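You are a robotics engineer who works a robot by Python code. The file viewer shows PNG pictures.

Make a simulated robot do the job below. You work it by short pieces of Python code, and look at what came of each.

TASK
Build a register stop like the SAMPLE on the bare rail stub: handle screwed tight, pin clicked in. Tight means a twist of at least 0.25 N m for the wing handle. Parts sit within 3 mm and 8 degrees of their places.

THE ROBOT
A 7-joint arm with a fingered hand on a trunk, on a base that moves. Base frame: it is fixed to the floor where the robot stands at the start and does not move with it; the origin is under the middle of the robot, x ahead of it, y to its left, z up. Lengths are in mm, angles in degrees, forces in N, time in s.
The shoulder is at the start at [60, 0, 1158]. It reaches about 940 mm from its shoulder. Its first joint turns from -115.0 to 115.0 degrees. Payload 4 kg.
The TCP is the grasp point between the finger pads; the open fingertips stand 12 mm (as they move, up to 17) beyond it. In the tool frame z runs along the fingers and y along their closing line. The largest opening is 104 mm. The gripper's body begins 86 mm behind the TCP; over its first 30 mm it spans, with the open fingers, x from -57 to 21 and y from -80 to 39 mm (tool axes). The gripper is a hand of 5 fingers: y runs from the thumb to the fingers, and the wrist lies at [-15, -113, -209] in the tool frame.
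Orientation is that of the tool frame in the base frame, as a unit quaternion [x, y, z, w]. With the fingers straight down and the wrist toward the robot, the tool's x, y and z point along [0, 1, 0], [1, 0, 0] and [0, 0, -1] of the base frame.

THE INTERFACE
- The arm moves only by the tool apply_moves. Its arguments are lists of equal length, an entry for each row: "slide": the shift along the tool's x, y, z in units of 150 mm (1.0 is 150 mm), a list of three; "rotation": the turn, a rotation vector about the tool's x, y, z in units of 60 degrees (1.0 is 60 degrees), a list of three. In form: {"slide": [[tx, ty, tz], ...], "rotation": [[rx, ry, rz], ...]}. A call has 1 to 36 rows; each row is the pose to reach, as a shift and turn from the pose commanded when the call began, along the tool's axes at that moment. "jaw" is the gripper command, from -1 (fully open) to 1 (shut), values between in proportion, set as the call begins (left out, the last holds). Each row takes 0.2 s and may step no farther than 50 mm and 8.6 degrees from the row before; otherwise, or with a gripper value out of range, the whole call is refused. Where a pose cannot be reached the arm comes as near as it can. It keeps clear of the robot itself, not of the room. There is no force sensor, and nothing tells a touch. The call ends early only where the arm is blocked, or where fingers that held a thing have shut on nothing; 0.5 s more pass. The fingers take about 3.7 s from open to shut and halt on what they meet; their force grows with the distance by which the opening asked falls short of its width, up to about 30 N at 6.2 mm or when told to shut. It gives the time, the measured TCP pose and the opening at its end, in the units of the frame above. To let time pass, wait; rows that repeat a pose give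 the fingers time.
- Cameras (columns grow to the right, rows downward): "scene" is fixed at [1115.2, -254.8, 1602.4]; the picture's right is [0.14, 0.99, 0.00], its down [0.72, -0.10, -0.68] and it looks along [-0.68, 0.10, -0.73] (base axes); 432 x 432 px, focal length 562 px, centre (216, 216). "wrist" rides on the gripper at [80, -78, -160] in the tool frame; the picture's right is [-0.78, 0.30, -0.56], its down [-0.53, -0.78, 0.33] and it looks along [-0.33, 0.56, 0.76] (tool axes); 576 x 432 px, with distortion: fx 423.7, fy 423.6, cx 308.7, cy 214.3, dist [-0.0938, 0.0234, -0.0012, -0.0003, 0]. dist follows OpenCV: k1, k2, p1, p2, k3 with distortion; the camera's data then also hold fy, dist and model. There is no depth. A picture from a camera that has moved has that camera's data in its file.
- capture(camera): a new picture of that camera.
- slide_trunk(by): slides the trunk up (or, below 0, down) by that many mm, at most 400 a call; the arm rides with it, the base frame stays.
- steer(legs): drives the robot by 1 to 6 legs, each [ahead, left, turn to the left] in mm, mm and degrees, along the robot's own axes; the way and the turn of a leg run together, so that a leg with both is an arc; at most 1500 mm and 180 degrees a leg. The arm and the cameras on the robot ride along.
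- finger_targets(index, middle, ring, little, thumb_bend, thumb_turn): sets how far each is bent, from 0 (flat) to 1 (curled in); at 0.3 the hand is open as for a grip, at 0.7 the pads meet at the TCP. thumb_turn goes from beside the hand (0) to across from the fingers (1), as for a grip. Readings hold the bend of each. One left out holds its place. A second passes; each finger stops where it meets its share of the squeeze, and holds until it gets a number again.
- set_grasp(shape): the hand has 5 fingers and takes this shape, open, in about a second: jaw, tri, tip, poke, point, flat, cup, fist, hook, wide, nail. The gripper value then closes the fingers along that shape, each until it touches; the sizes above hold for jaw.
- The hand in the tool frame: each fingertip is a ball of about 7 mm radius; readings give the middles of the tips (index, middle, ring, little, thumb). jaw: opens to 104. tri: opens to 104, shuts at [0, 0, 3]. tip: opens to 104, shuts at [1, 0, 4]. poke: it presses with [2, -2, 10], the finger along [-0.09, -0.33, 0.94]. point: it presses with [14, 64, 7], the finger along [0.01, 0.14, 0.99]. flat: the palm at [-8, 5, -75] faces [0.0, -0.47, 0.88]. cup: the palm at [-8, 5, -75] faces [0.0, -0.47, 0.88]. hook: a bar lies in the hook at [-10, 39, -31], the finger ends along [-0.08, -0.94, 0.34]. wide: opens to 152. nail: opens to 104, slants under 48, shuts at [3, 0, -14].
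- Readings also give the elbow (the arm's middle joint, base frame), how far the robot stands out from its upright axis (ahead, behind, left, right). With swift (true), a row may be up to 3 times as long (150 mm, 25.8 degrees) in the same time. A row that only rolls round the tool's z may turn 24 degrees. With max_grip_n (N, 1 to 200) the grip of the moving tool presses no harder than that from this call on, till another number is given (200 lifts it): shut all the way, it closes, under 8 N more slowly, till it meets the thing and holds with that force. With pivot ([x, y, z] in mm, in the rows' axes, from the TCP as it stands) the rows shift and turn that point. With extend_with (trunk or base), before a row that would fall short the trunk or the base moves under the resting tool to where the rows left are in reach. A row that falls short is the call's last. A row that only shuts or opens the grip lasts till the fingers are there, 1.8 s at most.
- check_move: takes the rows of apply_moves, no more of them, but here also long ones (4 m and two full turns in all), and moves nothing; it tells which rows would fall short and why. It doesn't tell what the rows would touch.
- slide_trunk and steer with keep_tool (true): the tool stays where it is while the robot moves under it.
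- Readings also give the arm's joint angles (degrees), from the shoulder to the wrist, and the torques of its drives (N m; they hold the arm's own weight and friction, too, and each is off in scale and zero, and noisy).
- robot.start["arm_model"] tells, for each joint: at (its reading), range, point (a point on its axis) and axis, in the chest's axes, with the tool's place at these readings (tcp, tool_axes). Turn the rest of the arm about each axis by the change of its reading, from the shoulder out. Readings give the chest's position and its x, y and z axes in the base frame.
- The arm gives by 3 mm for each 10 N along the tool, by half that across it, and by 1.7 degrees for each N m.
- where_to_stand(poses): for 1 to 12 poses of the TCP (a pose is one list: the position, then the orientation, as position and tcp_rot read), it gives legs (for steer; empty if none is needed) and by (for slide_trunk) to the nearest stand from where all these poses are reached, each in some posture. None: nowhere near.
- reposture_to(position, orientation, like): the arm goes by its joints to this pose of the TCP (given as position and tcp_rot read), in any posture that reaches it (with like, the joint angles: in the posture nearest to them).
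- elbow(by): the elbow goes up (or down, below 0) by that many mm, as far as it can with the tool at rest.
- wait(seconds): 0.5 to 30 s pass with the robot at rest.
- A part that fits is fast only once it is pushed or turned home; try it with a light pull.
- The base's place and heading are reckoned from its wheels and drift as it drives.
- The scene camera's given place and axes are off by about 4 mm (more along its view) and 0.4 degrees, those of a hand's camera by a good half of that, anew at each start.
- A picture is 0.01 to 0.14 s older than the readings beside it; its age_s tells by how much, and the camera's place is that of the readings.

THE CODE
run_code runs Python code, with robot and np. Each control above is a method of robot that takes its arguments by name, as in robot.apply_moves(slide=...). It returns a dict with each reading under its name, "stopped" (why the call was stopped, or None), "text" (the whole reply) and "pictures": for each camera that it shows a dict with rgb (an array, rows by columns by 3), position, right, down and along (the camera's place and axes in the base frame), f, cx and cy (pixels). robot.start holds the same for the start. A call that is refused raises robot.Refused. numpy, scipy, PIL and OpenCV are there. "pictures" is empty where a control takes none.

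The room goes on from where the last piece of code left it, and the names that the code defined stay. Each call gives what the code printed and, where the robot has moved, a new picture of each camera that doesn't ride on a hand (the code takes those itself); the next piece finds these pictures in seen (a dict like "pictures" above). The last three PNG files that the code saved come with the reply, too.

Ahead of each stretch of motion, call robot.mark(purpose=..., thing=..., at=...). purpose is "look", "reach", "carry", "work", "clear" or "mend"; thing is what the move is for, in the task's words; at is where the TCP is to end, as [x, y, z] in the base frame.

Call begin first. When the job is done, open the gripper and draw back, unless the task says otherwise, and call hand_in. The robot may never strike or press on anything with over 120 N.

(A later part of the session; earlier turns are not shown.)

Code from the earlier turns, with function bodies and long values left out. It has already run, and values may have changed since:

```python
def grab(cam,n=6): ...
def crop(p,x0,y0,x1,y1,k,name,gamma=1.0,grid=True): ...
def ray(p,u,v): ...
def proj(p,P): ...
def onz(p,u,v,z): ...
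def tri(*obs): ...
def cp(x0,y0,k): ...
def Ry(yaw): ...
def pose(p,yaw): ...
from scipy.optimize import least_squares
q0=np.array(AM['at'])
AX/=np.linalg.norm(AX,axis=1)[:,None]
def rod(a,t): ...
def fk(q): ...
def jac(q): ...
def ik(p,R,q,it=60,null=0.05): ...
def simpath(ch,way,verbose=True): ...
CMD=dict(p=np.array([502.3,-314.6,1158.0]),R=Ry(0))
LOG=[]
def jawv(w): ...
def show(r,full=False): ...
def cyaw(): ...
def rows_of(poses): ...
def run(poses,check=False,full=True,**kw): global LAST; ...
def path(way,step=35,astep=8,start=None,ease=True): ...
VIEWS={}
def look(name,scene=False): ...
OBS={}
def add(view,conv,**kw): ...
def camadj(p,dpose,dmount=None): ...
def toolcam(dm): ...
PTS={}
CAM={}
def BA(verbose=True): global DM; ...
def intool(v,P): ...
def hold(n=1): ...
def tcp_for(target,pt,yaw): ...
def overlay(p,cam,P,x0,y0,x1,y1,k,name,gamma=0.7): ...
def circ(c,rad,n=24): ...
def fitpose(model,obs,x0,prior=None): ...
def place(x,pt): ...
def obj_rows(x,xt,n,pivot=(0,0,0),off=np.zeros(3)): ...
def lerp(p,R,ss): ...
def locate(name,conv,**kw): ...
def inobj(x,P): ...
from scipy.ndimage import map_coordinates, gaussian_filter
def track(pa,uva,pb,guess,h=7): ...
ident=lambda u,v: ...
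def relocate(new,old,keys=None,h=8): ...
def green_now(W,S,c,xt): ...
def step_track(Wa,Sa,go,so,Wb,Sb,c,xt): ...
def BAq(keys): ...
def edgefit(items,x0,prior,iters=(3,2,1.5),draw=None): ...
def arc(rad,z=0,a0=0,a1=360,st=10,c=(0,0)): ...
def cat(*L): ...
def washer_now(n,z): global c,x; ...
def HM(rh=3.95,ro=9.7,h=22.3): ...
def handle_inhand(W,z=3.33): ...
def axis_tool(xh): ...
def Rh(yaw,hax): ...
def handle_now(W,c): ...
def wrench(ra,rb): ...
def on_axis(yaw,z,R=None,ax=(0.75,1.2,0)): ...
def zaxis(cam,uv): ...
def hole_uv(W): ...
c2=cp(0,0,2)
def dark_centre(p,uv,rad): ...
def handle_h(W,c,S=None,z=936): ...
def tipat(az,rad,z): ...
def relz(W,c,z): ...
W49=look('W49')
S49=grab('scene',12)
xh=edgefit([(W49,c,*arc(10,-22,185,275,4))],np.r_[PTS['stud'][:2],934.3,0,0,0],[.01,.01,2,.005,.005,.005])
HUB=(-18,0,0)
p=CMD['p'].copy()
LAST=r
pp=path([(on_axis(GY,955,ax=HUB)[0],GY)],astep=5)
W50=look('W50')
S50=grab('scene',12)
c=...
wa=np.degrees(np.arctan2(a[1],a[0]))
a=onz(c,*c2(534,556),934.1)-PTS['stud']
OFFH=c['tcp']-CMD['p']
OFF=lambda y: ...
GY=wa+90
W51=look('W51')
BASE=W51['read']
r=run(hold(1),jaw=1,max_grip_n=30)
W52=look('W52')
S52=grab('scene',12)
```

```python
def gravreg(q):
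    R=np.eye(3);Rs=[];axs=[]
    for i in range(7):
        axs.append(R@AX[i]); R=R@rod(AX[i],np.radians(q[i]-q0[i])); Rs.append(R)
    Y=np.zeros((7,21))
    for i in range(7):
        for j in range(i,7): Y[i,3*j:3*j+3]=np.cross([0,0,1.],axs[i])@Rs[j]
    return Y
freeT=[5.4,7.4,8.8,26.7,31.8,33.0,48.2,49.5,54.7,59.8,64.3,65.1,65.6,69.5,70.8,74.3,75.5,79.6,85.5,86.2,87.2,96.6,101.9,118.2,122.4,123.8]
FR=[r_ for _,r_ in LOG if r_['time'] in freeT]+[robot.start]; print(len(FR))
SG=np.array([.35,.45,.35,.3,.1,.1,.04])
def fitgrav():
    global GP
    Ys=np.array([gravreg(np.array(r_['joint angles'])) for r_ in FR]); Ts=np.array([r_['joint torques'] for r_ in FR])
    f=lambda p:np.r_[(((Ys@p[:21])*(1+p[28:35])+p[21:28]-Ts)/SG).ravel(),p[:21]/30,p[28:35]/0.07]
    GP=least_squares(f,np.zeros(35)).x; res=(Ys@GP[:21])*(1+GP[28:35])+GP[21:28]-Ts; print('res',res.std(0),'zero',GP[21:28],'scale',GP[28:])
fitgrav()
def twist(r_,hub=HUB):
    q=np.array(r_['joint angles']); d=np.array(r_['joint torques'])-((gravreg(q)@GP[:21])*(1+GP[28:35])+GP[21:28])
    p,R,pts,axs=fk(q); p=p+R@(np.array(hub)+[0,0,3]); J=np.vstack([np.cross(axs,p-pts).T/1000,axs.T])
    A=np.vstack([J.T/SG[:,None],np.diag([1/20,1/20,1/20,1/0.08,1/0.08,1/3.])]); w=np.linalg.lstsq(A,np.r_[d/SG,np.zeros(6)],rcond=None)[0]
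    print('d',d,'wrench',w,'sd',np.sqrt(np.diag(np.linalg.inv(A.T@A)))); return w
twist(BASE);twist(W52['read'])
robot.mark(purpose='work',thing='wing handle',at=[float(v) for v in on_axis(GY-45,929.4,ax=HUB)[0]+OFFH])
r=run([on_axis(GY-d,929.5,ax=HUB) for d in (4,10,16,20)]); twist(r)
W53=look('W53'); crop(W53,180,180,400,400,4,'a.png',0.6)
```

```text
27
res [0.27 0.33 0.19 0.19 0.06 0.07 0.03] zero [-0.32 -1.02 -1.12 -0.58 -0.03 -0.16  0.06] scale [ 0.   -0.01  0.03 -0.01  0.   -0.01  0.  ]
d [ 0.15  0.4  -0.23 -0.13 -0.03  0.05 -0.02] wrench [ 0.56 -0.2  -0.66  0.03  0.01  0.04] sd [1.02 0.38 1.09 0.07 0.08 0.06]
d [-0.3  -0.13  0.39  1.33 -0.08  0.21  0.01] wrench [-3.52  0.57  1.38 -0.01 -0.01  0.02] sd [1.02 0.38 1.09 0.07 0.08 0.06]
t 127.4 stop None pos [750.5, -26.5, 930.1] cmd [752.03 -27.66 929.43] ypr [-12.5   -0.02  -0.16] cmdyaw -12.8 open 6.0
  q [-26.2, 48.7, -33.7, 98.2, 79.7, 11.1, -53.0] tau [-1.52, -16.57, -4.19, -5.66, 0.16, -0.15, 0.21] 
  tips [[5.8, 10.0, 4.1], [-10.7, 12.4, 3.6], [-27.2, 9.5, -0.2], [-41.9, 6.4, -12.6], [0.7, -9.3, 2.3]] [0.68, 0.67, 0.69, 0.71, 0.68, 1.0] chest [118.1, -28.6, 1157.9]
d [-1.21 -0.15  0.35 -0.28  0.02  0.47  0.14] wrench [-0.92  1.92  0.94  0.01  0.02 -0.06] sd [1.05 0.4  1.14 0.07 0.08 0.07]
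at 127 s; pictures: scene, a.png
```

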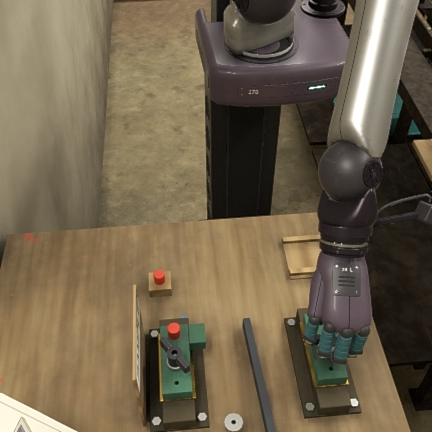

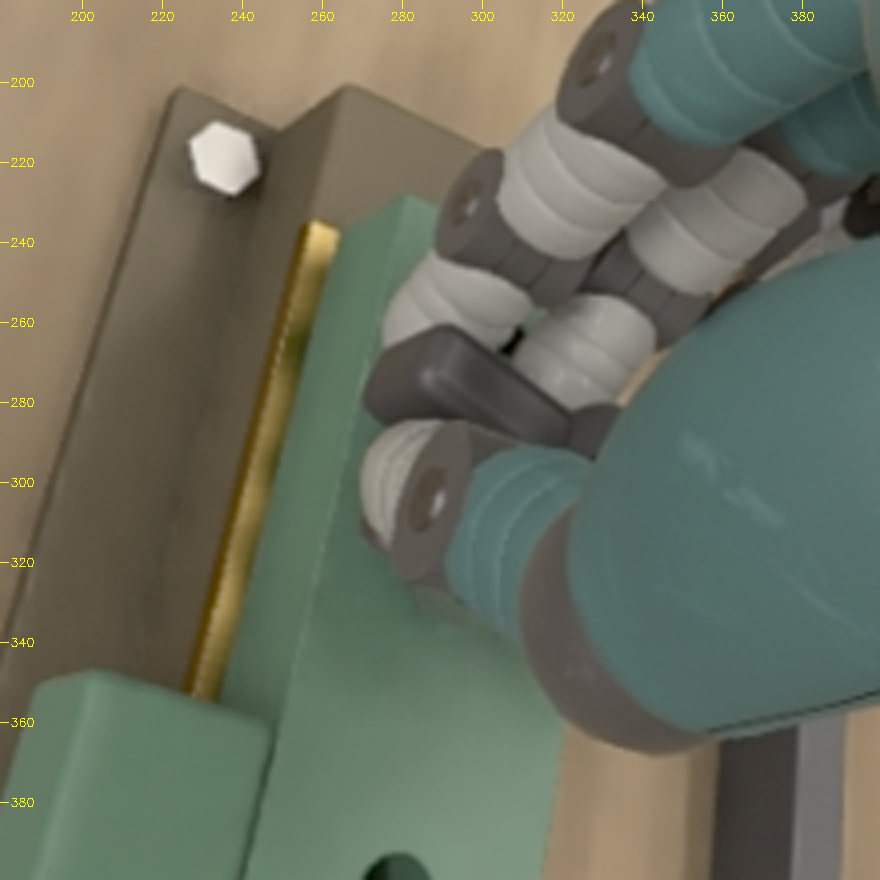

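```python
def turn(deg):
    y0=cyaw(); n=int(np.ceil(deg/7.5)); r=run([on_axis(y,929.5-1.4*(GY-y)/360,ax=HUB) for y in np.linspace(y0,y0-deg,n+1)[1:]]); w=twist(r)
    W=look('T%d'%round(-cyaw())); uv,e=track(W52,(284,272),W,(284,272),9); print('wing shift',np.subtract(uv,(284,272)),round(e,2)); crop(W,180,180,400,400,4,'a.png',0.6); return w,np.subtract(uv,(284,272))
for i in range(3):
    w,s=turn(22)
    if w[5]<-0.16 or np.linalg.norm(s)>2: break
```

```text
t 128.6 stop None pos [755.8, -28.5, 929.4] cmd [758.32 -30.44 929.27] ypr [-34.56   0.     0.  ] cmdyaw -34.8 open 5.8
  q [-45.7, 65.5, -60.9, 93.6, 64.6, 25.0, -0.7] tau [-2.22, -17.19, -7.82, -5.09, 0.27, -0.7, 0.24] 
  tips [[5.8, 10.0, 4.1], [-10.7, 12.4, 3.6], [-27.2, 9.5, -0.2], [-41.9, 6.4, -12.6], [0.7, -9.3, 2.3]] [0.68, 0.67, 0.69, 0.71, 0.68, 1.0] chest [118.0, -28.4, 1157.9]
d [-1.91 -0.68 -0.04 -1.35  0.25  0.26  0.17] wrench [-0.59  3.2   2.41 -0.02  0.02 -0.11] sd [0.79 0.45 0.97 0.08 0.08 0.07]
wing shift [-0.39  1.22] 0.11
t 129.9 stop None pos [759.9, -34.7, 928.7] cmd [763.1  -35.37 929.18] ypr [-56.75  -0.26  -0.32] cmdyaw -56.8 open 6.4
  q [-49.9, 79.4, -75.0, 85.2, 56.2, 43.6, 35.8] tau [-1.07, -18.65, -9.53, -3.34, 0.12, -1.23, 0.21] 
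  tips [[5.8, 10.0, 4.1], [-9.6, 12.2, 3.0], [-27.2, 9.5, -0.2], [-41.9, 6.4, -12.6], [0.7, -9.3, 2.3]] [0.68, 0.67, 0.69, 0.71, 0.68, 1.0] chest [118.4, -26.4, 1159.1]
d [-0.76 -1.3  -0.52 -1.19  0.45 -0.41  0.14] wrench [ 1.99  1.56  1.33  0.03 -0.01 -0.05] sd [0.6  0.46 0.78 0.08 0.08 0.07]
wing shift [0.68 0.67] 0.16
t 130.9 stop None pos [762.1, -39.2, 929.9] cmd [765.69 -41.73 929.1 ] ypr [-78.75   0.01  -0.11] cmdyaw -78.8 open 6.4
  q [-46.8, 86.0, -81.5, 74.7, 51.5, 61.9, 61.8] tau [-0.98, -19.16, -9.52, -2.5, -0.22, -0.87, 0.24] 
  tips [[5.8, 10.0, 4.1], [-9.6, 12.2, 3.0], [-27.2, 9.5, -0.2], [-41.9, 6.4, -12.6], [0.7, -9.3, 2.3]] [0.68, 0.67, 0.69, 0.71, 0.68, 1.0] chest [118.5, -26.5, 1159.1]
d [-0.67 -0.68 -0.53 -1.17  0.42 -0.33  0.17] wrench [ 2.08  1.51  0.72  0.01  0.01 -0.11] sd [0.52 0.44 0.69 0.07 0.08 0.07]
wing shift [2.11 0.02] 0.23
at 131 s; pictures: scene, a.png
```

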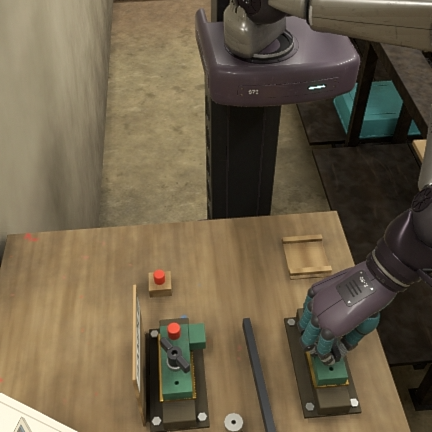

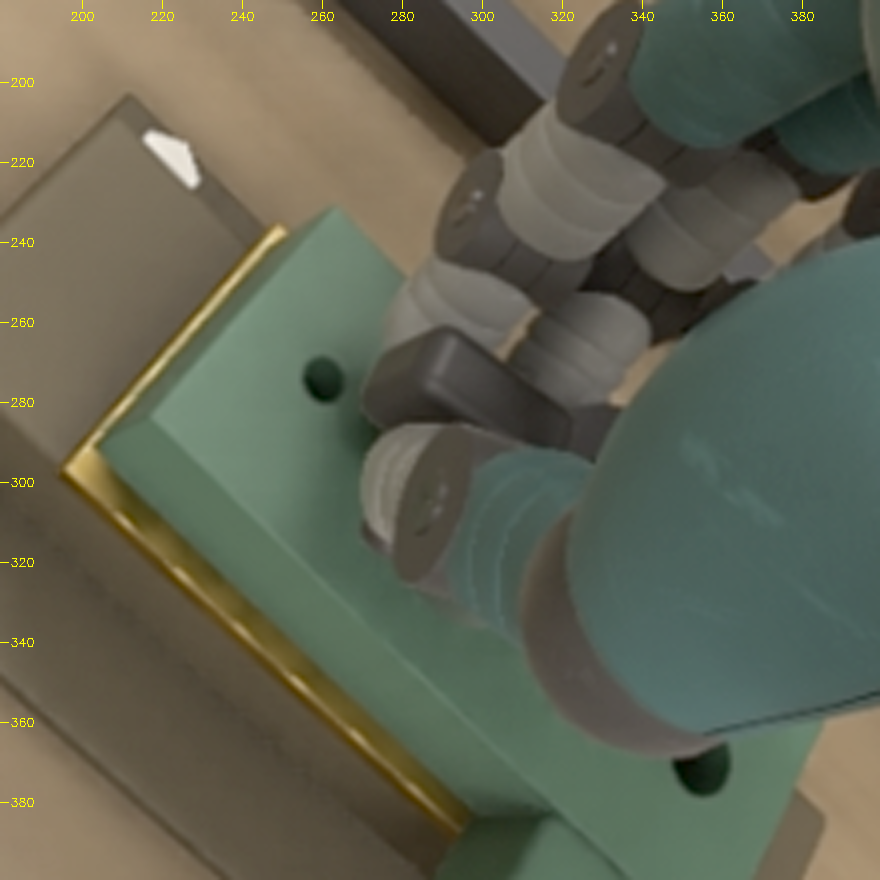

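```python
run([on_axis(y,929,ax=HUB) for y in np.arange(-85,-150,-7)],check=True)
for i in range(2):
    w,s=turn(18)
    if w[5]<-0.2 or s[1]>2: break
print(LAST['elbow'],LAST['stands out'])
```

```text
every row is in reach
fingertips at the last pose, as now bent (base frame): [[750.0, -69.0, 926.0], [740.0, -57.0, 927.0], [732.0, -41.0, 930.0], [728.0, -27.0, 943.0], [763.0, -55.0, 928.0]]
t 131.9 stop None pos [761.4, -44.5, 929.3] cmd [765.9  -47.36 929.03] ypr [-96.65  -0.58  -0.08] cmdyaw -96.8 open 6.4
  q [-41.6, 88.0, -83.3, 64.5, 48.3, 76.2, 80.4] tau [-0.67, -20.19, -9.07, -2.03, -0.55, -0.64, 0.23] 
  tips [[5.8, 10.0, 4.1], [-9.6, 12.2, 3.0], [-27.2, 9.5, -0.2], [-41.9, 6.4, -12.6], [0.7, -9.3, 2.3]] [0.68, 0.67, 0.68, 0.71, 0.68, 1.0] chest [118.6, -26.5, 1159.1]
d [-0.36 -0.59 -0.6  -0.91  0.25 -0.35  0.16] wrench [ 2.11  0.9   0.74 -0.    0.01 -0.11] sd [0.51 0.42 0.65 0.07 0.08 0.06]
wing shift [ 2.37 -0.48] 0.36
t 132.9 stop None pos [760.2, -50.3, 929.1] cmd [764.37 -52.78 928.96] ypr [-114.49   -0.36   -0.04] cmdyaw -114.8 open 6.4
  q [-34.9, 89.0, -84.2, 54.0, 48.7, 90.2, 97.0] tau [-0.41, -22.16, -8.27, -1.85, -0.71, -0.5, 0.23] 
  tips [[5.8, 10.0, 4.1], [-9.6, 12.2, 3.0], [-27.2, 9.5, -0.2], [-41.8, 6.2, -12.5], [0.7, -9.3, 2.3]] [0.68, 0.67, 0.69, 0.71, 0.68, 1.0] chest [118.7, -26.5, 1159.0]
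d [-0.1  -1.45 -0.6  -0.79  0.13 -0.45  0.16] wrench [ 2.66  0.57  1.54  0.01  0.01 -0.1 ] sd [0.52 0.41 0.63 0.07 0.08 0.06]
wing shift [ 2.23 -0.26] 0.28
[462.0, 167.9, 1163.1] [734.0, 276.0, 276.0, 276.0]
at 133 s; pictures: scene, a.png
```

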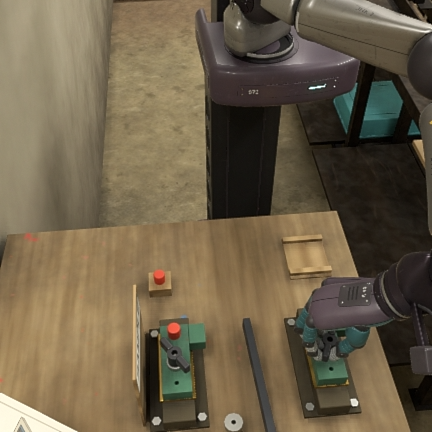

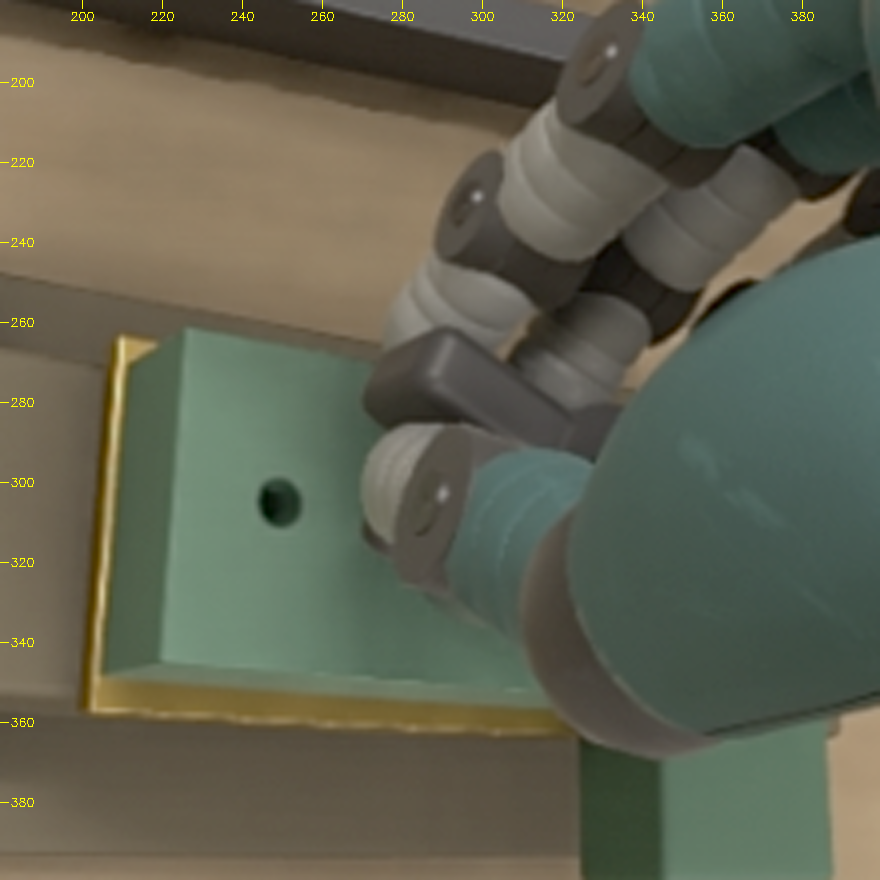

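```python
w,s=turn(22)
S54=grab('scene',12); crop(S54,295,305,365,375,14,'b.png',0.6)
print(zaxis(CAM['S'],dark_centre(S54,proj(CAM['S'],np.r_[PTS['stud'][:2],934.4])[0],4.5)))
```

```text
t 134.1 stop None pos [757.0, -54.4, 929.0] cmd [760.34 -58.34 928.87] ypr [-136.67   -0.62    0.02] cmdyaw -136.8 open 6.4
  q [-25.6, 88.7, -81.7, 40.9, 50.6, 104.9, 118.7] tau [0.18, -22.91, -7.11, -1.72, -0.84, -0.67, 0.31] 
  tips [[5.8, 10.0, 4.1], [-9.6, 12.2, 3.0], [-27.2, 9.5, -0.2], [-41.8, 6.2, -12.5], [0.7, -9.3, 2.3]] [0.68, 0.67, 0.68, 0.71, 0.68, 1.0] chest [118.7, -26.4, 1159.0]
d [ 0.49 -0.98 -0.8  -0.33 -0.12 -0.92  0.24] wrench [ 4.12 -1.13  0.53 -0.02 -0.01 -0.1 ] sd [0.56 0.39 0.63 0.07 0.08 0.06]
wing shift [ 1.61 -0.01] 0.28
(np.float64(934.65), array([0.01, 0.  ]))
at 134 s; pictures: scene, a.png, b.png
```

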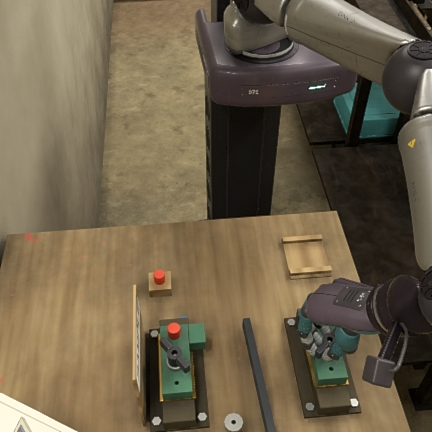

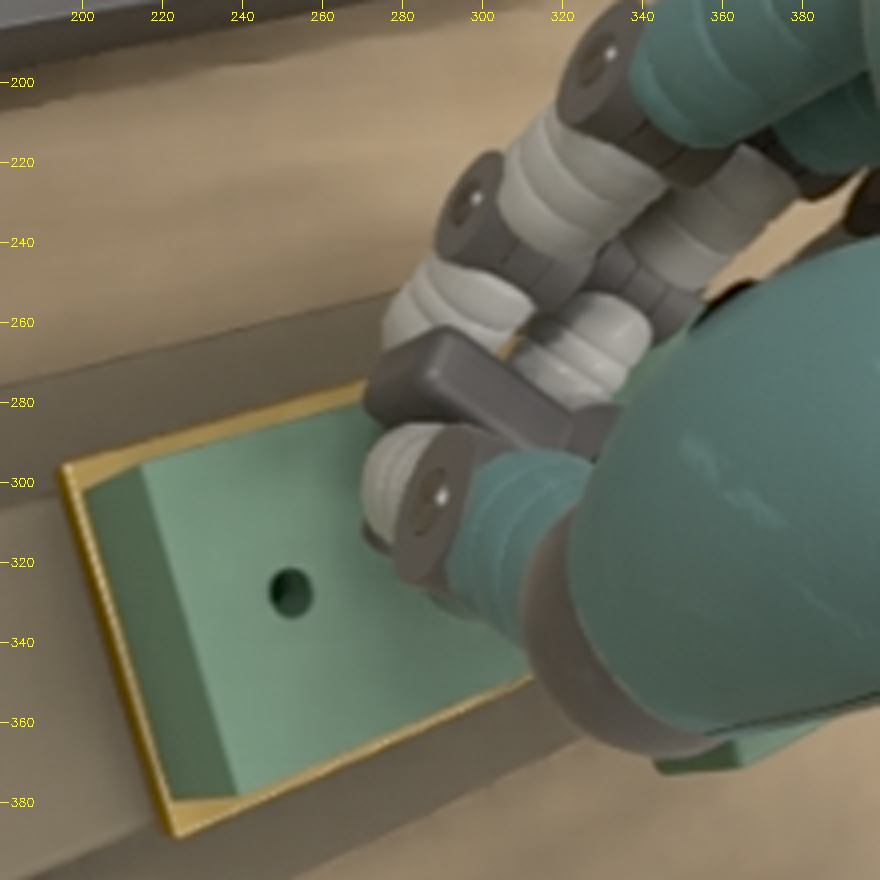

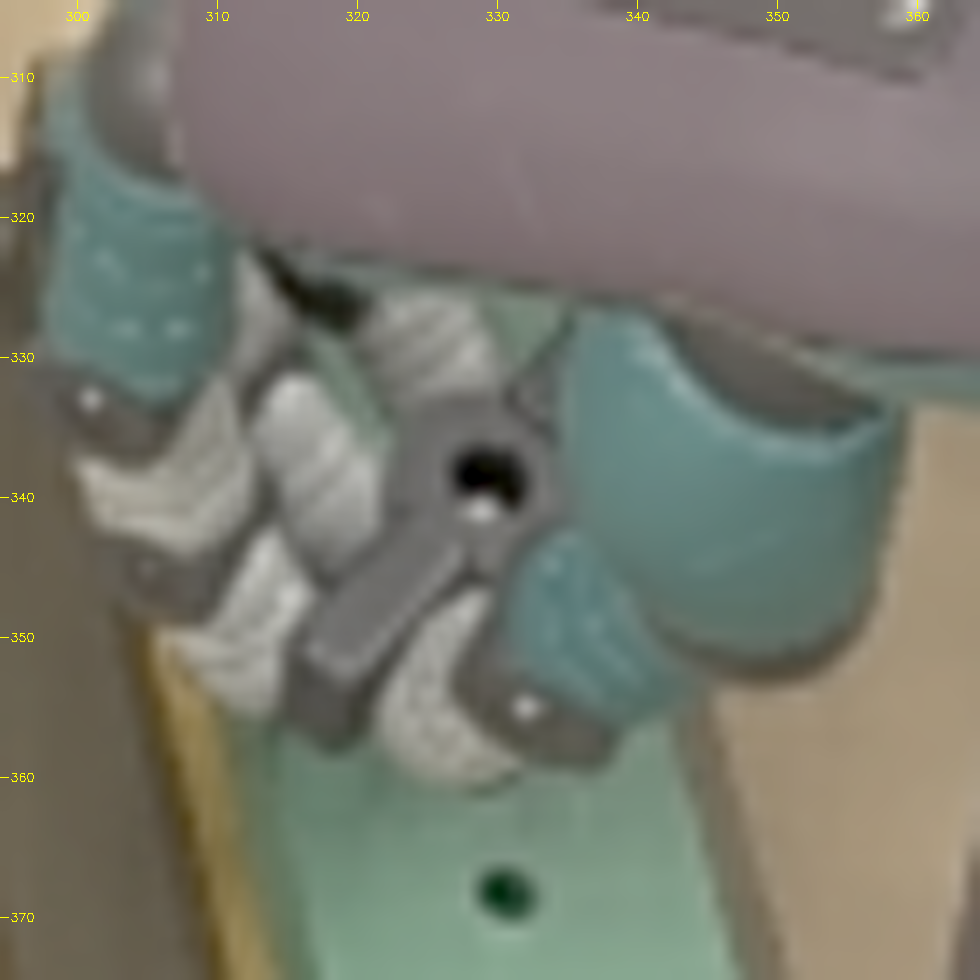

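```python
GY=40.5
robot.mark(purpose='reach',thing='wing handle',at=[float(v) for v in on_axis(GY,929,ax=HUB)[0]+OFFH])
r=run(hold(1),jaw=jawv(34)); FR.append(r)
W55=look('W55'); S55=grab('scene',12); crop(W55,180,180,400,400,4,'c.png',0.6)
y0=cyaw()
pp=[on_axis(y0,936,ax=HUB),on_axis(y0+1,948,ax=HUB)]+[on_axis(y,954,ax=HUB) for y in np.linspace(y0+6,GY,22)]
run(pp,check=True); r=run(pp); FR.append(r)
W56=look('W56'); S56=grab('scene',12); crop(W56,0,0,576,432,2,'a.png',0.7); crop(S56,295,305,365,375,14,'b.png',0.6)
```

```text
t 135.8 stop None pos [758.6, -57.3, 929.6] cmd [760.34 -58.34 928.87] ypr [-136.77    0.      0.  ] cmdyaw -136.8 open 34.7
  q [-25.5, 88.5, -81.6, 41.1, 50.7, 104.6, 118.7] tau [0.09, -22.03, -6.34, -0.92, -0.83, 0.21, 0.04] 
  tips [[5.9, 23.4, 3.6], [-11.2, 24.2, 4.2], [-27.7, 23.7, 0.2], [-42.3, 25.8, -12.4], [0.6, -24.6, 3.5]] [0.57, 0.57, 0.57, 0.57, 0.56, 1.0] chest [119.1, -29.0, 1157.9]
every row is in reach
fingertips at the last pose, as now bent (base frame): [[748.0, -10.0, 951.0], [759.0, -23.0, 951.0], [770.0, -36.0, 955.0], [781.0, -45.0, 967.0], [715.0, -46.0, 952.0]]
t 141.2 stop None pos [732.8, -30.6, 955.7] cmd [736.34 -31.53 953.93] ypr [40.71  0.    0.  ] cmdyaw 40.5 open 34.7
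  q [-5.8, 45.7, -22.9, 91.7, 74.9, 44.2, -104.9] tau [-0.09, -16.77, -3.17, -6.25, 0.54, 0.17, 0.04] 
  tips [[5.9, 23.4, 3.6], [-11.2, 24.2, 4.2], [-27.7, 23.7, 0.2], [-42.3, 25.8, -12.4], [0.6, -24.6, 3.5]] [0.57, 0.57, 0.57, 0.57, 0.56, 1.0] chest [118.3, -28.5, 1158.7]
at 141 s; pictures: scene, c.png, a.png, b.png
```

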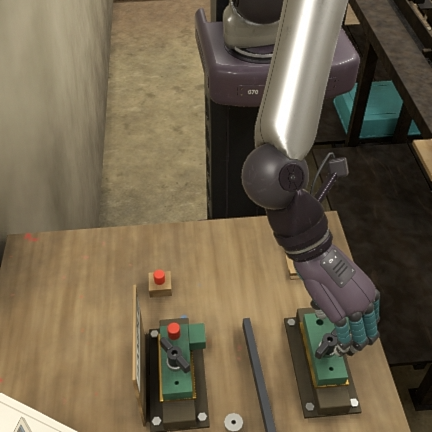

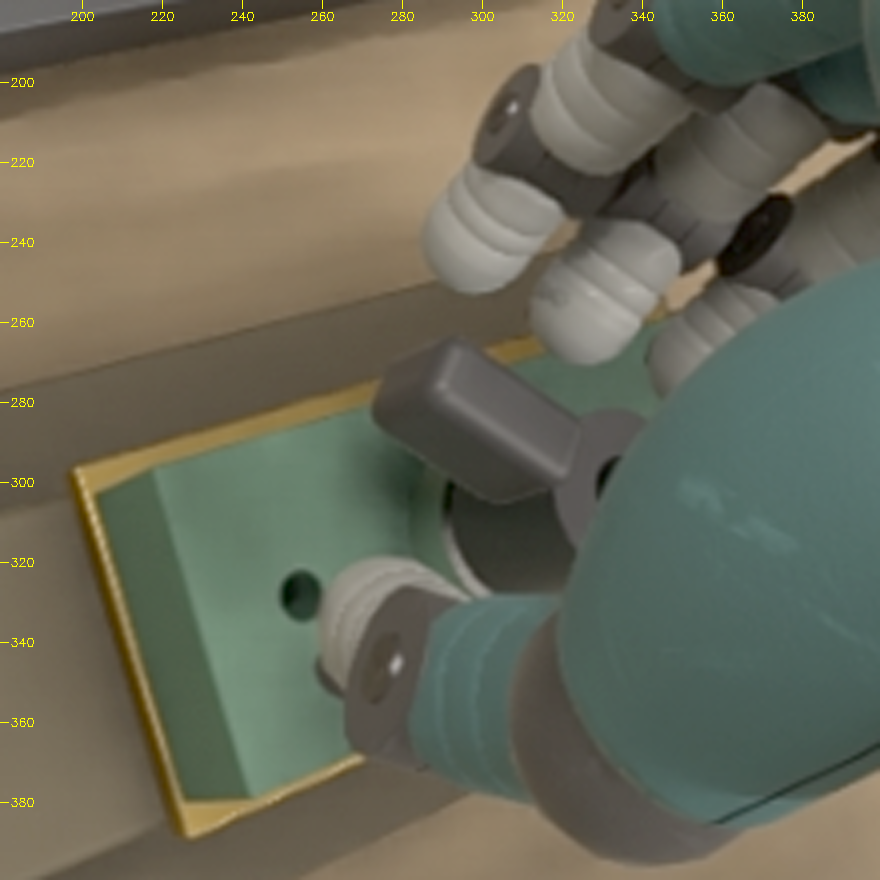

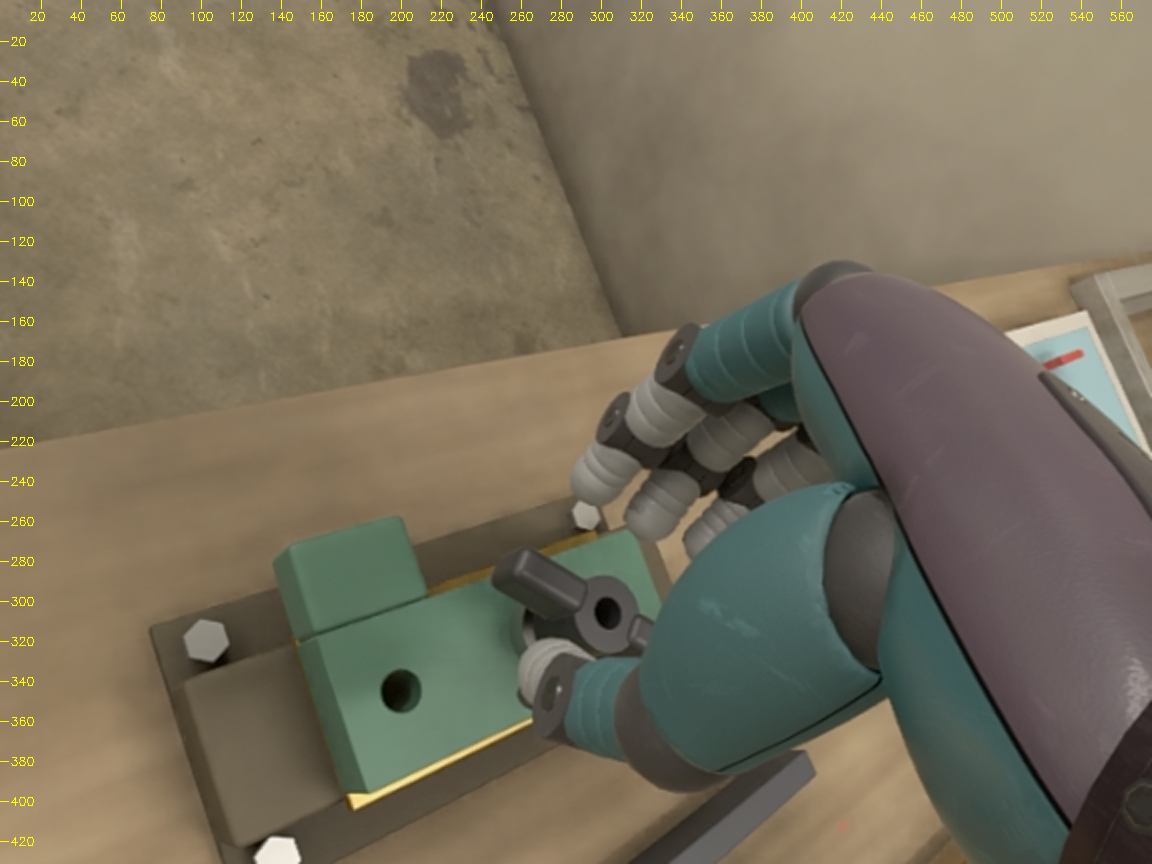

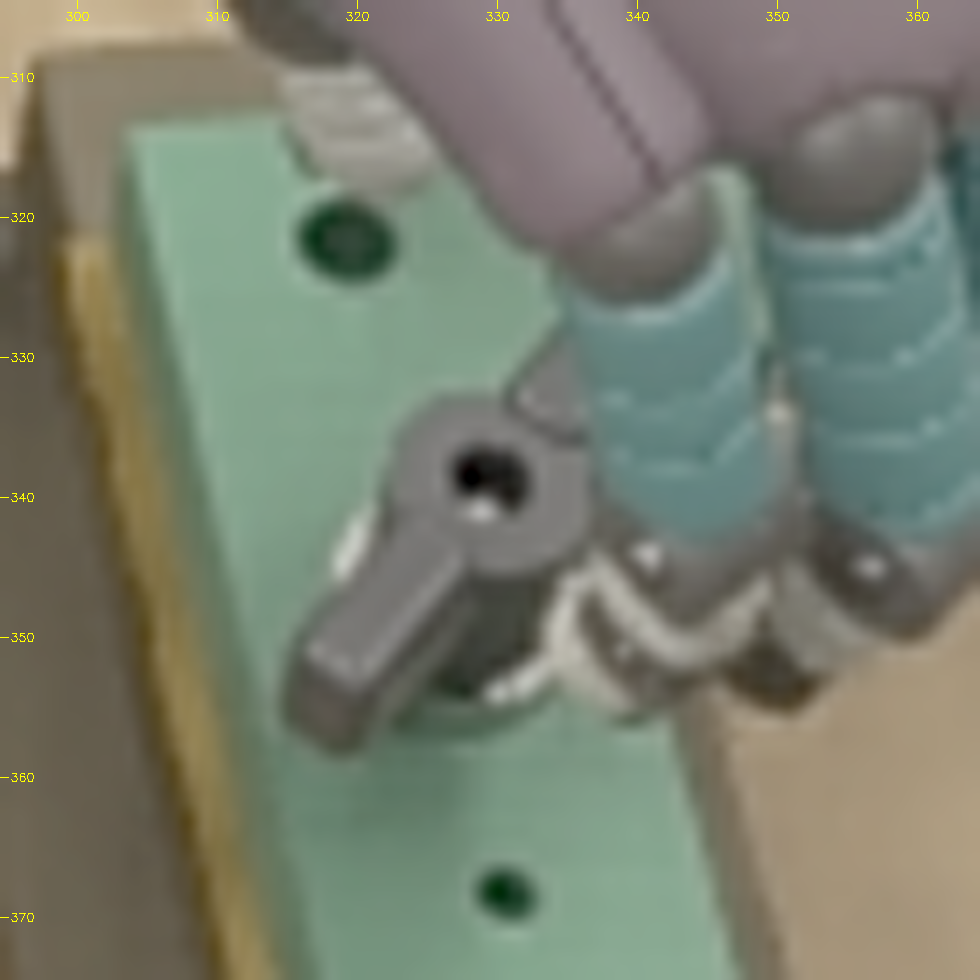

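```python
c=locate('W56',c2,bolt2=(206.5,640.5),G_big=(401,691),base_c2=(149,629),G_c1=(368,792),rail_c2=(185,685),rail_c1=(234,849))
handle_h(W56,c,None,934); fitgrav()
GY=41
r=run([on_axis(GY,z,ax=HUB) for z in (950,940,932,929.2)]); FR.append(r)
robot.mark(purpose='work',thing='wing handle',at=[float(v) for v in on_axis(GY-70,929,ax=HUB)[0]+OFFH])
r=run(hold(1),jaw=1,max_grip_n=30); twist(r)
W57=look('W57'); crop(W57,180,180,400,400,4,'c.png',0.6)
def turn(deg):
    y0=cyaw(); n=int(np.ceil(deg/7.5)); r=run([on_axis(y,929.2-1.4*(GY-y)/360,ax=HUB) for y in np.linspace(y0,y0-deg,n+1)[1:]]); w=twist(r)
    W=look('U%d'%round(-cyaw())); uv,e=track(W57,(284,272),W,(284,272),9); print('wing shift',np.subtract(uv,(284,272)),round(e,2)); crop(W,180,180,400,400,4,'a.png',0.6); return w,np.subtract(uv,(284,272))
for i in range(4):
    w,s=turn(15)
    if w[5]<-0.22 or s[1]>2.5: break
```

```text
W56 d [ 0.48 -1.13  0.98  0.31 -0.18 -0.16] tcp [733.95 -29.93 955.54] tcp-cmd [-2.39  1.6   1.61] res 1.27
wrist z (np.float64(934.9), array([-0.01, -0.04]))
res [0.27 0.33 0.2  0.2  0.06 0.07 0.03] zero [-0.29 -1.09 -1.1  -0.39 -0.04 -0.12  0.04] scale [ 0.   -0.02  0.03 -0.    0.   -0.02  0.  ]
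t 142.5 stop None pos [733.8, -30.0, 929.2] cmd [736.22 -31.63 929.13] ypr [41.33  0.26  0.01] cmdyaw 41.0 open 34.7
  q [-4.3, 48.6, -20.9, 91.3, 77.0, 42.9, -108.4] tau [-0.32, -17.49, -2.7, -5.91, 0.52, 0.18, 0.06] 
  tips [[5.9, 23.4, 3.6], [-11.2, 24.2, 4.2], [-27.7, 23.7, 0.2], [-42.3, 25.8, -12.4], [0.6, -24.6, 3.5]] [0.57, 0.57, 0.57, 0.57, 0.56, 1.0] chest [118.3, -28.5, 1158.7]
t 144.7 stop None pos [734.1, -29.9, 929.3] cmd [736.22 -31.63 929.13] ypr [41.33  0.26  0.01] cmdyaw 41.0 open 9.6
  q [-4.3, 48.6, -20.9, 91.2, 77.0, 42.9, -108.4] tau [-0.1, -17.31, -2.77, -5.22, 0.29, 0.22, 0.07] 
  tips [[5.4, 11.6, 3.9], [-10.3, 14.9, 4.2], [-27.9, 11.6, 0.0], [-43.1, 10.2, -12.4], [0.0, -9.5, 1.0]] [0.67, 0.64, 0.67, 0.69, 0.67, 1.0] chest [118.5, -28.4, 1158.7]
d [ 0.19  0.24 -0.05  0.56 -0.24  0.07 -0.  ] wrench [-1.37 -0.33  0.04 -0.01  0.    0.04] sd [0.71 0.4  0.84 0.08 0.08 0.06]
t 145.7 stop None pos [736.5, -26.5, 929.1] cmd [740.14 -29.03 929.07] ypr [26.15  0.28  0.23] cmdyaw 26.0 open 7.6
  q [-7.4, 46.4, -20.7, 95.6, 83.7, 31.8, -101.0] tau [-0.17, -17.84, -3.03, -5.64, 0.49, -0.21, 0.12] 
  tips [[5.4, 11.6, 3.9], [-10.8, 13.6, 3.9], [-27.9, 12.1, -0.3], [-42.8, 8.8, -13.0], [0.2, -9.6, 3.1]] [0.67, 0.65, 0.67, 0.7, 0.68, 1.0] chest [118.3, -28.3, 1158.7]
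d [ 0.12 -0.83 -0.22  0.11  0.06 -0.26  0.05] wrench [-0.38 -0.47  0.99 -0.05 -0.01 -0.12] sd [0.85 0.39 0.95 0.07 0.08 0.06]
wing shift [-0.68  0.61] 0.07
t 146.8 stop None pos [742.2, -25.5, 929.2] cmd [744.6  -27.54 929.01] ypr [11.03  0.15  0.18] cmdyaw 11.0 open 7.9
  q [-11.9, 45.4, -21.8, 98.3, 90.5, 21.1, -92.8] tau [0.01, -17.18, -3.09, -6.34, 0.43, -0.04, 0.08] 
  tips [[4.8, 11.4, 3.9], [-11.2, 14.7, 2.9], [-26.8, 11.9, -0.3], [-42.8, 8.8, -13.0], [0.5, -7.4, 2.2]] [0.67, 0.65, 0.67, 0.7, 0.69, 1.0] chest [118.4, -28.3, 1159.1]
d [ 0.3  -0.54 -0.02 -0.63  0.13  0.02  0.01] wrench [ 0.86 -0.03  0.69  0.03 -0.   -0.01] sd [1.   0.38 1.07 0.07 0.08 0.06]
wing shift [-0.63  1.05] 0.19
t 148.0 stop None pos [746.4, -25.1, 930.8] cmd [749.29 -27.26 928.96] ypr [-3.73  0.33  0.15] cmdyaw -4.0 open 6.8
  q [-17.2, 45.8, -24.1, 98.6, 87.2, 11.6, -73.8] tau [-0.03, -17.87, -3.32, -5.72, 0.24, -0.3, 0.07] 
  tips [[3.2, 11.3, 4.2], [-11.2, 12.2, 3.1], [-26.2, 9.4, 0.0], [-42.8, 8.8, -13.0], [0.4, -8.1, 1.8]] [0.67, 0.67, 0.68, 0.7, 0.69, 1.0] chest [118.5, -28.1, 1159.1]
d [ 0.26 -1.34  0.17 -0.04  0.08  0.04  0.  ] wrench [-1.69  0.22  2.83  0.01 -0.01 -0.  ] sd [1.07 0.38 1.14 0.07 0.08 0.06]
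wing shift [1.3  1.33] 0.44
t 149.0 stop None pos [752.8, -26.0, 929.6] cmd [753.89 -28.19 928.9 ] ypr [-18.96   0.13  -0.19] cmdyaw -19.0 open 6.8
  q [-33.4, 53.0, -42.6, 97.0, 72.2, 14.1, -34.3] tau [0.8, -16.33, -7.26, -4.69, -0.11, -1.26, 0.03] 
  tips [[5.1, 9.5, 4.4], [-11.2, 12.2, 3.1], [-28.3, 10.3, 0.3], [-42.8, 8.8, -13.0], [0.5, -9.2, 0.7]] [0.68, 0.67, 0.68, 0.7, 0.68, 1.0] chest [118.0, -26.6, 1158.4]
d [ 1.09  0.03 -1.57  0.35 -0.23 -0.45 -0.04] wrench [-0.66 -2.15  1.3  -0.01  0.01 -0.05] sd [0.97 0.42 1.12 0.08 0.08 0.07]
wing shift [-2.05  4.77] 0.57
at 149 s; pictures: scene, c.png, a.png
```

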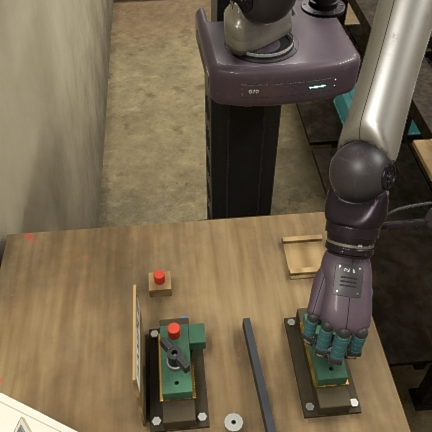

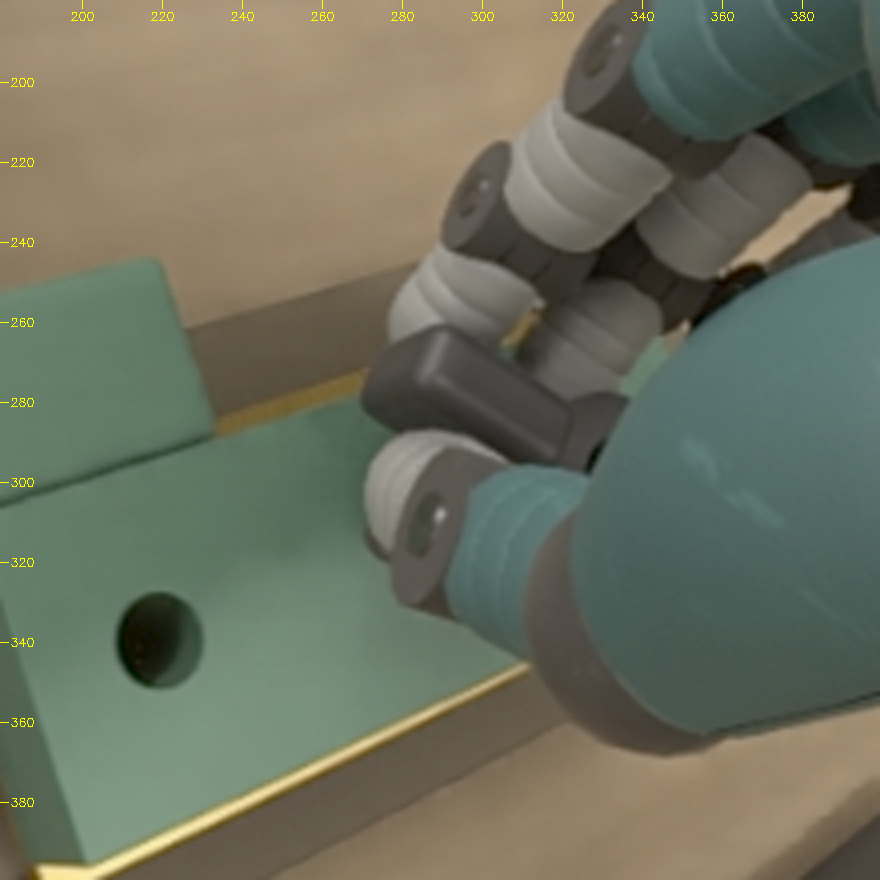

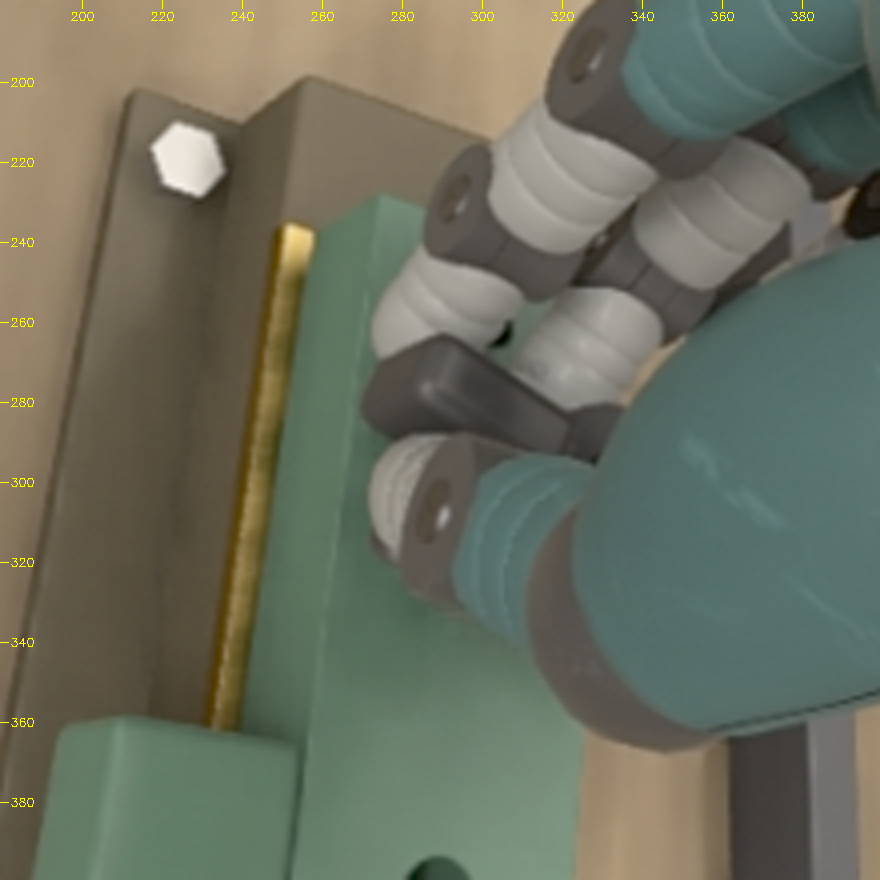

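```python
def wing_top(W):
    # upper edge of the near wing against the index pad, as a row number
    I=W['rgb'].astype(float).mean(2); ys=np.arange(250,290,0.25); v=np.mean([map_coordinates(I,[ys,0*ys+u],order=1) for u in (287,288,289,290)],0); g=v[4:]-v[:-4]; return ys[2:-2][g.argmin()]
print([ (n,wing_top(VIEWS[n])) for n in VIEWS if n[0] in 'TU'])
for i in range(4):
    w,s=turn(15); e=wing_top(VIEWS[list(VIEWS)[-1]]); print('edge',e)
    if w[5]<-0.22 or e>266: break
```

```text
[('T35', np.float64(261.5)), ('T57', np.float64(261.5)), ('T79', np.float64(261.5)), ('T97', np.float64(261.5)), ('T115', np.float64(261.5)), ('T137', np.float64(261.5)), ('U-26', np.float64(260.5)), ('U-11', np.float64(260.5)), ('U4', np.float64(260.5)), ('U19', np.float64(263.5))]
t 149.9 stop None pos [755.6, -28.5, 930.6] cmd [758.1  -30.29 928.84] ypr [-33.79   0.31  -0.09] cmdyaw -34.0 open 6.9
  q [-44.9, 64.8, -59.9, 93.6, 64.5, 24.6, -2.0] tau [0.11, -16.02, -8.49, -3.4, -0.26, -0.88, 0.09] 
  tips [[5.9, 10.9, 4.0], [-10.0, 11.9, 2.6], [-26.5, 8.1, 0.7], [-42.8, 8.8, -13.0], [0.5, -9.2, 0.7]] [0.68, 0.67, 0.68, 0.7, 0.68, 1.0] chest [118.0, -26.7, 1158.4]
d [ 0.39  0.49 -0.72  0.4  -0.29  0.09  0.02] wrench [-1.41 -0.7   0.96 -0.02  0.02 -0.09] sd [0.79 0.45 0.98 0.08 0.08 0.07]
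wing shift [1.34 3.58] 0.42
edge 261.5
t 150.8 stop None pos [758.5, -31.7, 929.7] cmd [761.62 -33.4  928.78] ypr [-48.89  -0.23   0.28] cmdyaw -49.0 open 6.8
  q [-49.6, 75.6, -71.4, 88.8, 60.2, 36.9, 23.4] tau [0.32, -16.72, -9.9, -2.44, -0.48, -0.98, 0.13] 
  tips [[5.9, 10.9, 4.0], [-10.0, 11.9, 2.6], [-27.2, 8.9, 0.4], [-42.8, 8.8, -13.0], [0.5, -9.2, 0.7]] [0.68, 0.67, 0.69, 0.7, 0.68, 1.0] chest [117.9, -26.5, 1158.1]
d [ 0.6   0.27 -1.01  0.06 -0.29 -0.05  0.06] wrench [-0.43 -0.87  1.42 -0.03  0.03 -0.14] sd [0.65 0.46 0.84 0.08 0.08 0.07]
wing shift [1.4  3.48] 0.38
edge 261.5
t 152.3 stop None pos [761.5, -36.8, 929.6] cmd [764.21 -37.32 928.72] ypr [-63.87  -0.14   0.09] cmdyaw -64.0 open 6.8
  q [-49.2, 82.1, -77.5, 82.0, 54.8, 49.3, 44.7] tau [0.18, -17.83, -9.8, -2.38, -0.49, -1.11, 0.17] 
  tips [[5.9, 10.9, 4.0], [-11.2, 11.8, 2.6], [-27.2, 8.9, 0.4], [-42.8, 8.8, -13.0], [0.5, -9.2, 0.7]] [0.68, 0.67, 0.69, 0.7, 0.68, 1.0] chest [117.7, -26.6, 1158.1]
d [ 0.46 -0.08 -0.62 -0.68 -0.05 -0.34  0.1 ] wrench [ 1.67 -0.52  0.46 -0.02  0.02 -0.09] sd [0.57 0.45 0.75 0.07 0.08 0.07]
wing shift [2.32 3.49] 0.37
edge 261.5
t 153.2 stop None pos [763.7, -40.5, 929.2] cmd [765.7  -41.78 928.66] ypr [-78.75  -0.23  -0.02] cmdyaw -79.0 open 6.8
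  q [-46.5, 85.7, -80.9, 74.4, 50.8, 61.5, 62.3] tau [0.57, -18.64, -10.27, -2.37, -0.66, -1.37, 0.24] 
  tips [[5.9, 10.9, 4.0], [-11.2, 11.8, 2.6], [-27.2, 8.9, 0.4], [-42.8, 8.8, -13.0], [0.5, -9.2, 0.7]] [0.68, 0.67, 0.69, 0.7, 0.68, 1.0] chest [117.5, -26.6, 1158.1]
d [ 0.85 -0.05 -1.23 -1.12  0.01 -0.8   0.17] wrench [ 3.69 -1.15  0.4  -0.02  0.03 -0.08] sd [0.52 0.44 0.69 0.07 0.08 0.07]
wing shift [3.65 1.54] 0.23
edge 262.5
at 153 s; pictures: scene, a.png
```

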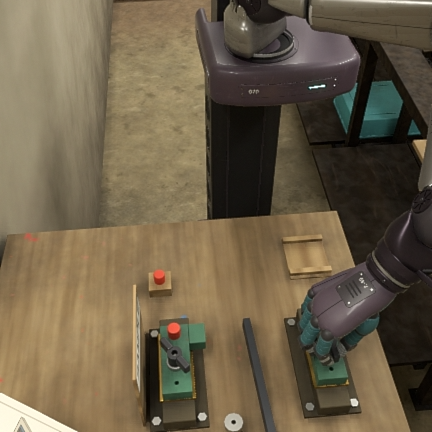

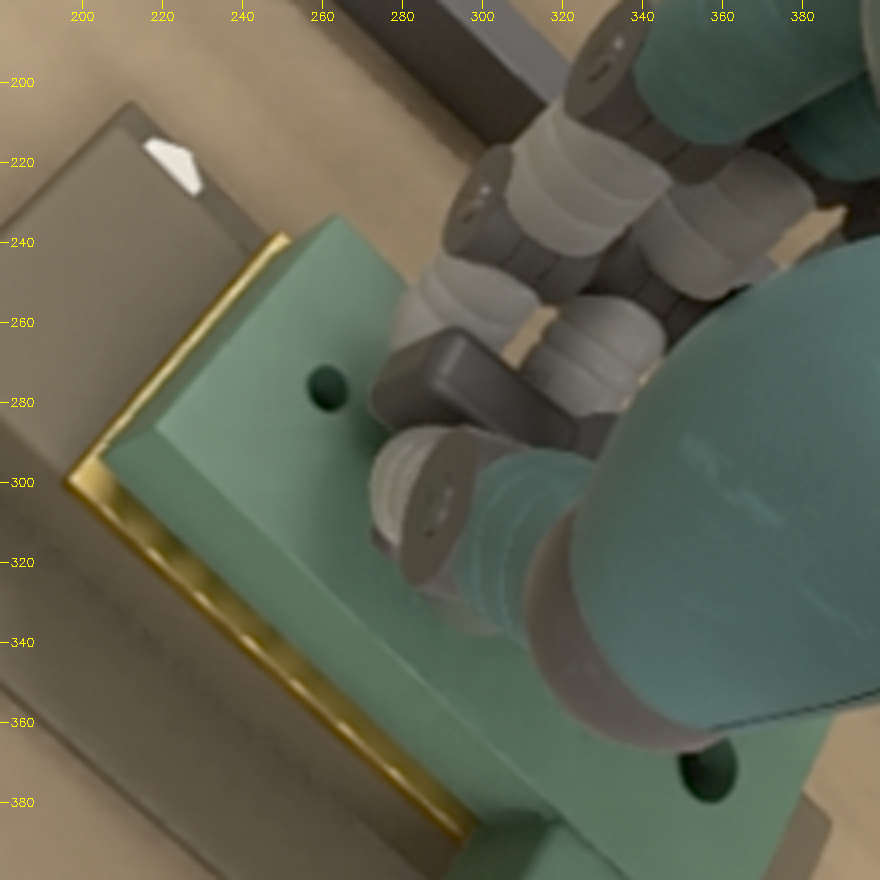

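```python
for i in range(4):
    w,s=turn(14.5); e=wing_top(VIEWS[list(VIEWS)[-1]]); print('edge',e)
    if w[5]<-0.22 or e>266: break
S58=grab('scene',12); crop(S58,295,305,365,375,14,'b.png',0.6)
print(zaxis(CAM['S'],dark_centre(S58,proj(CAM['S'],np.r_[PTS['stud'][:2],934.4])[0],4.5)))
```

```text
t 154.1 stop None pos [762.8, -44.3, 928.6] cmd [766.   -46.31 928.61] ypr [-93.44  -0.46   0.01] cmdyaw -93.5 open 6.8
  q [-42.4, 87.7, -83.1, 66.3, 48.8, 73.6, 77.1] tau [1.24, -19.22, -9.7, -1.21, -1.09, -1.11, 0.24] 
  tips [[5.9, 10.9, 4.0], [-10.8, 11.9, 3.8], [-27.2, 8.9, 0.4], [-42.8, 8.8, -13.0], [0.5, -9.2, 0.7]] [0.68, 0.67, 0.69, 0.7, 0.68, 1.0] chest [117.6, -25.8, 1158.5]
d [ 1.52  0.27 -1.06 -0.22 -0.27 -0.74  0.17] wrench [ 2.96 -2.46 -0.11 -0.01  0.01 -0.08] sd [0.51 0.43 0.65 0.07 0.08 0.06]
wing shift [3.15 2.08] 0.22
edge 262.5
t 155.1 stop None pos [762.7, -48.2, 928.4] cmd [765.15 -50.77 928.55] ypr [-107.95   -0.23    0.04] cmdyaw -108.0 open 6.8
  q [-37.2, 89.1, -84.8, 57.7, 49.4, 85.5, 90.6] tau [1.3, -20.44, -9.34, -1.32, -1.04, -1.1, 0.23] 
  tips [[6.1, 9.3, 4.3], [-10.8, 11.9, 3.8], [-26.7, 10.4, 0.1], [-42.8, 8.8, -13.0], [-1.1, -8.4, 2.2]] [0.68, 0.67, 0.68, 0.7, 0.68, 1.0] chest [117.6, -25.9, 1158.6]
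d [ 1.58 -0.02 -1.32 -0.51 -0.15 -0.92  0.16] wrench [ 3.73 -2.28 -0.03  0.02  0.02 -0.03] sd [0.51 0.41 0.64 0.07 0.08 0.06]
wing shift [3.09 2.03] 0.16
edge 262.5
t 155.9 stop None pos [760.8, -52.8, 928.9] cmd [763.21 -54.88 928.5 ] ypr [-122.41   -0.39   -0.12] cmdyaw -122.5 open 6.8
  q [-31.5, 89.2, -84.1, 48.9, 49.5, 95.9, 104.5] tau [1.16, -21.86, -8.01, -1.05, -1.14, -0.62, 0.29] 
  tips [[5.5, 10.0, 2.5], [-10.8, 11.9, 3.8], [-27.4, 10.9, 0.0], [-42.8, 8.8, -13.0], [-1.1, -8.4, 2.2]] [0.68, 0.67, 0.68, 0.7, 0.68, 1.0] chest [117.9, -26.1, 1158.6]
d [ 1.44 -0.56 -0.82 -0.13 -0.26 -0.65  0.22] wrench [ 2.78 -1.95  0.44  0.02  0.01 -0.14] sd [0.53 0.4  0.63 0.07 0.08 0.06]
wing shift [3.02 2.23] 0.13
edge 263.5
t 156.8 stop None pos [759.0, -55.1, 929.7] cmd [760.31 -58.38 928.44] ypr [-136.52   -0.29   -0.38] cmdyaw -137.0 open 6.2
  q [-25.3, 88.8, -82.1, 40.5, 51.2, 105.1, 118.5] tau [2.48, -22.36, -7.36, -0.44, -1.5, -0.52, 0.39] 
  tips [[9.0, 9.7, 4.2], [-11.3, 12.6, 2.5], [-27.5, 11.3, 0.6], [-42.8, 8.8, -13.0], [-1.1, -8.4, 2.2]] [0.69, 0.66, 0.67, 0.7, 0.68, 1.0] chest [118.1, -25.9, 1158.6]
d [ 2.76 -0.32 -1.11  0.75 -0.71 -0.74  0.32] wrench [ 2.46 -4.18  0.17  0.03  0.   -0.21] sd [0.56 0.39 0.63 0.07 0.08 0.06]
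wing shift [0.95 4.22] 0.27
edge 264.5
(np.float64(934.35), array([0.02, 0.01]))
at 157 s; pictures: scene, a.png, b.png
```

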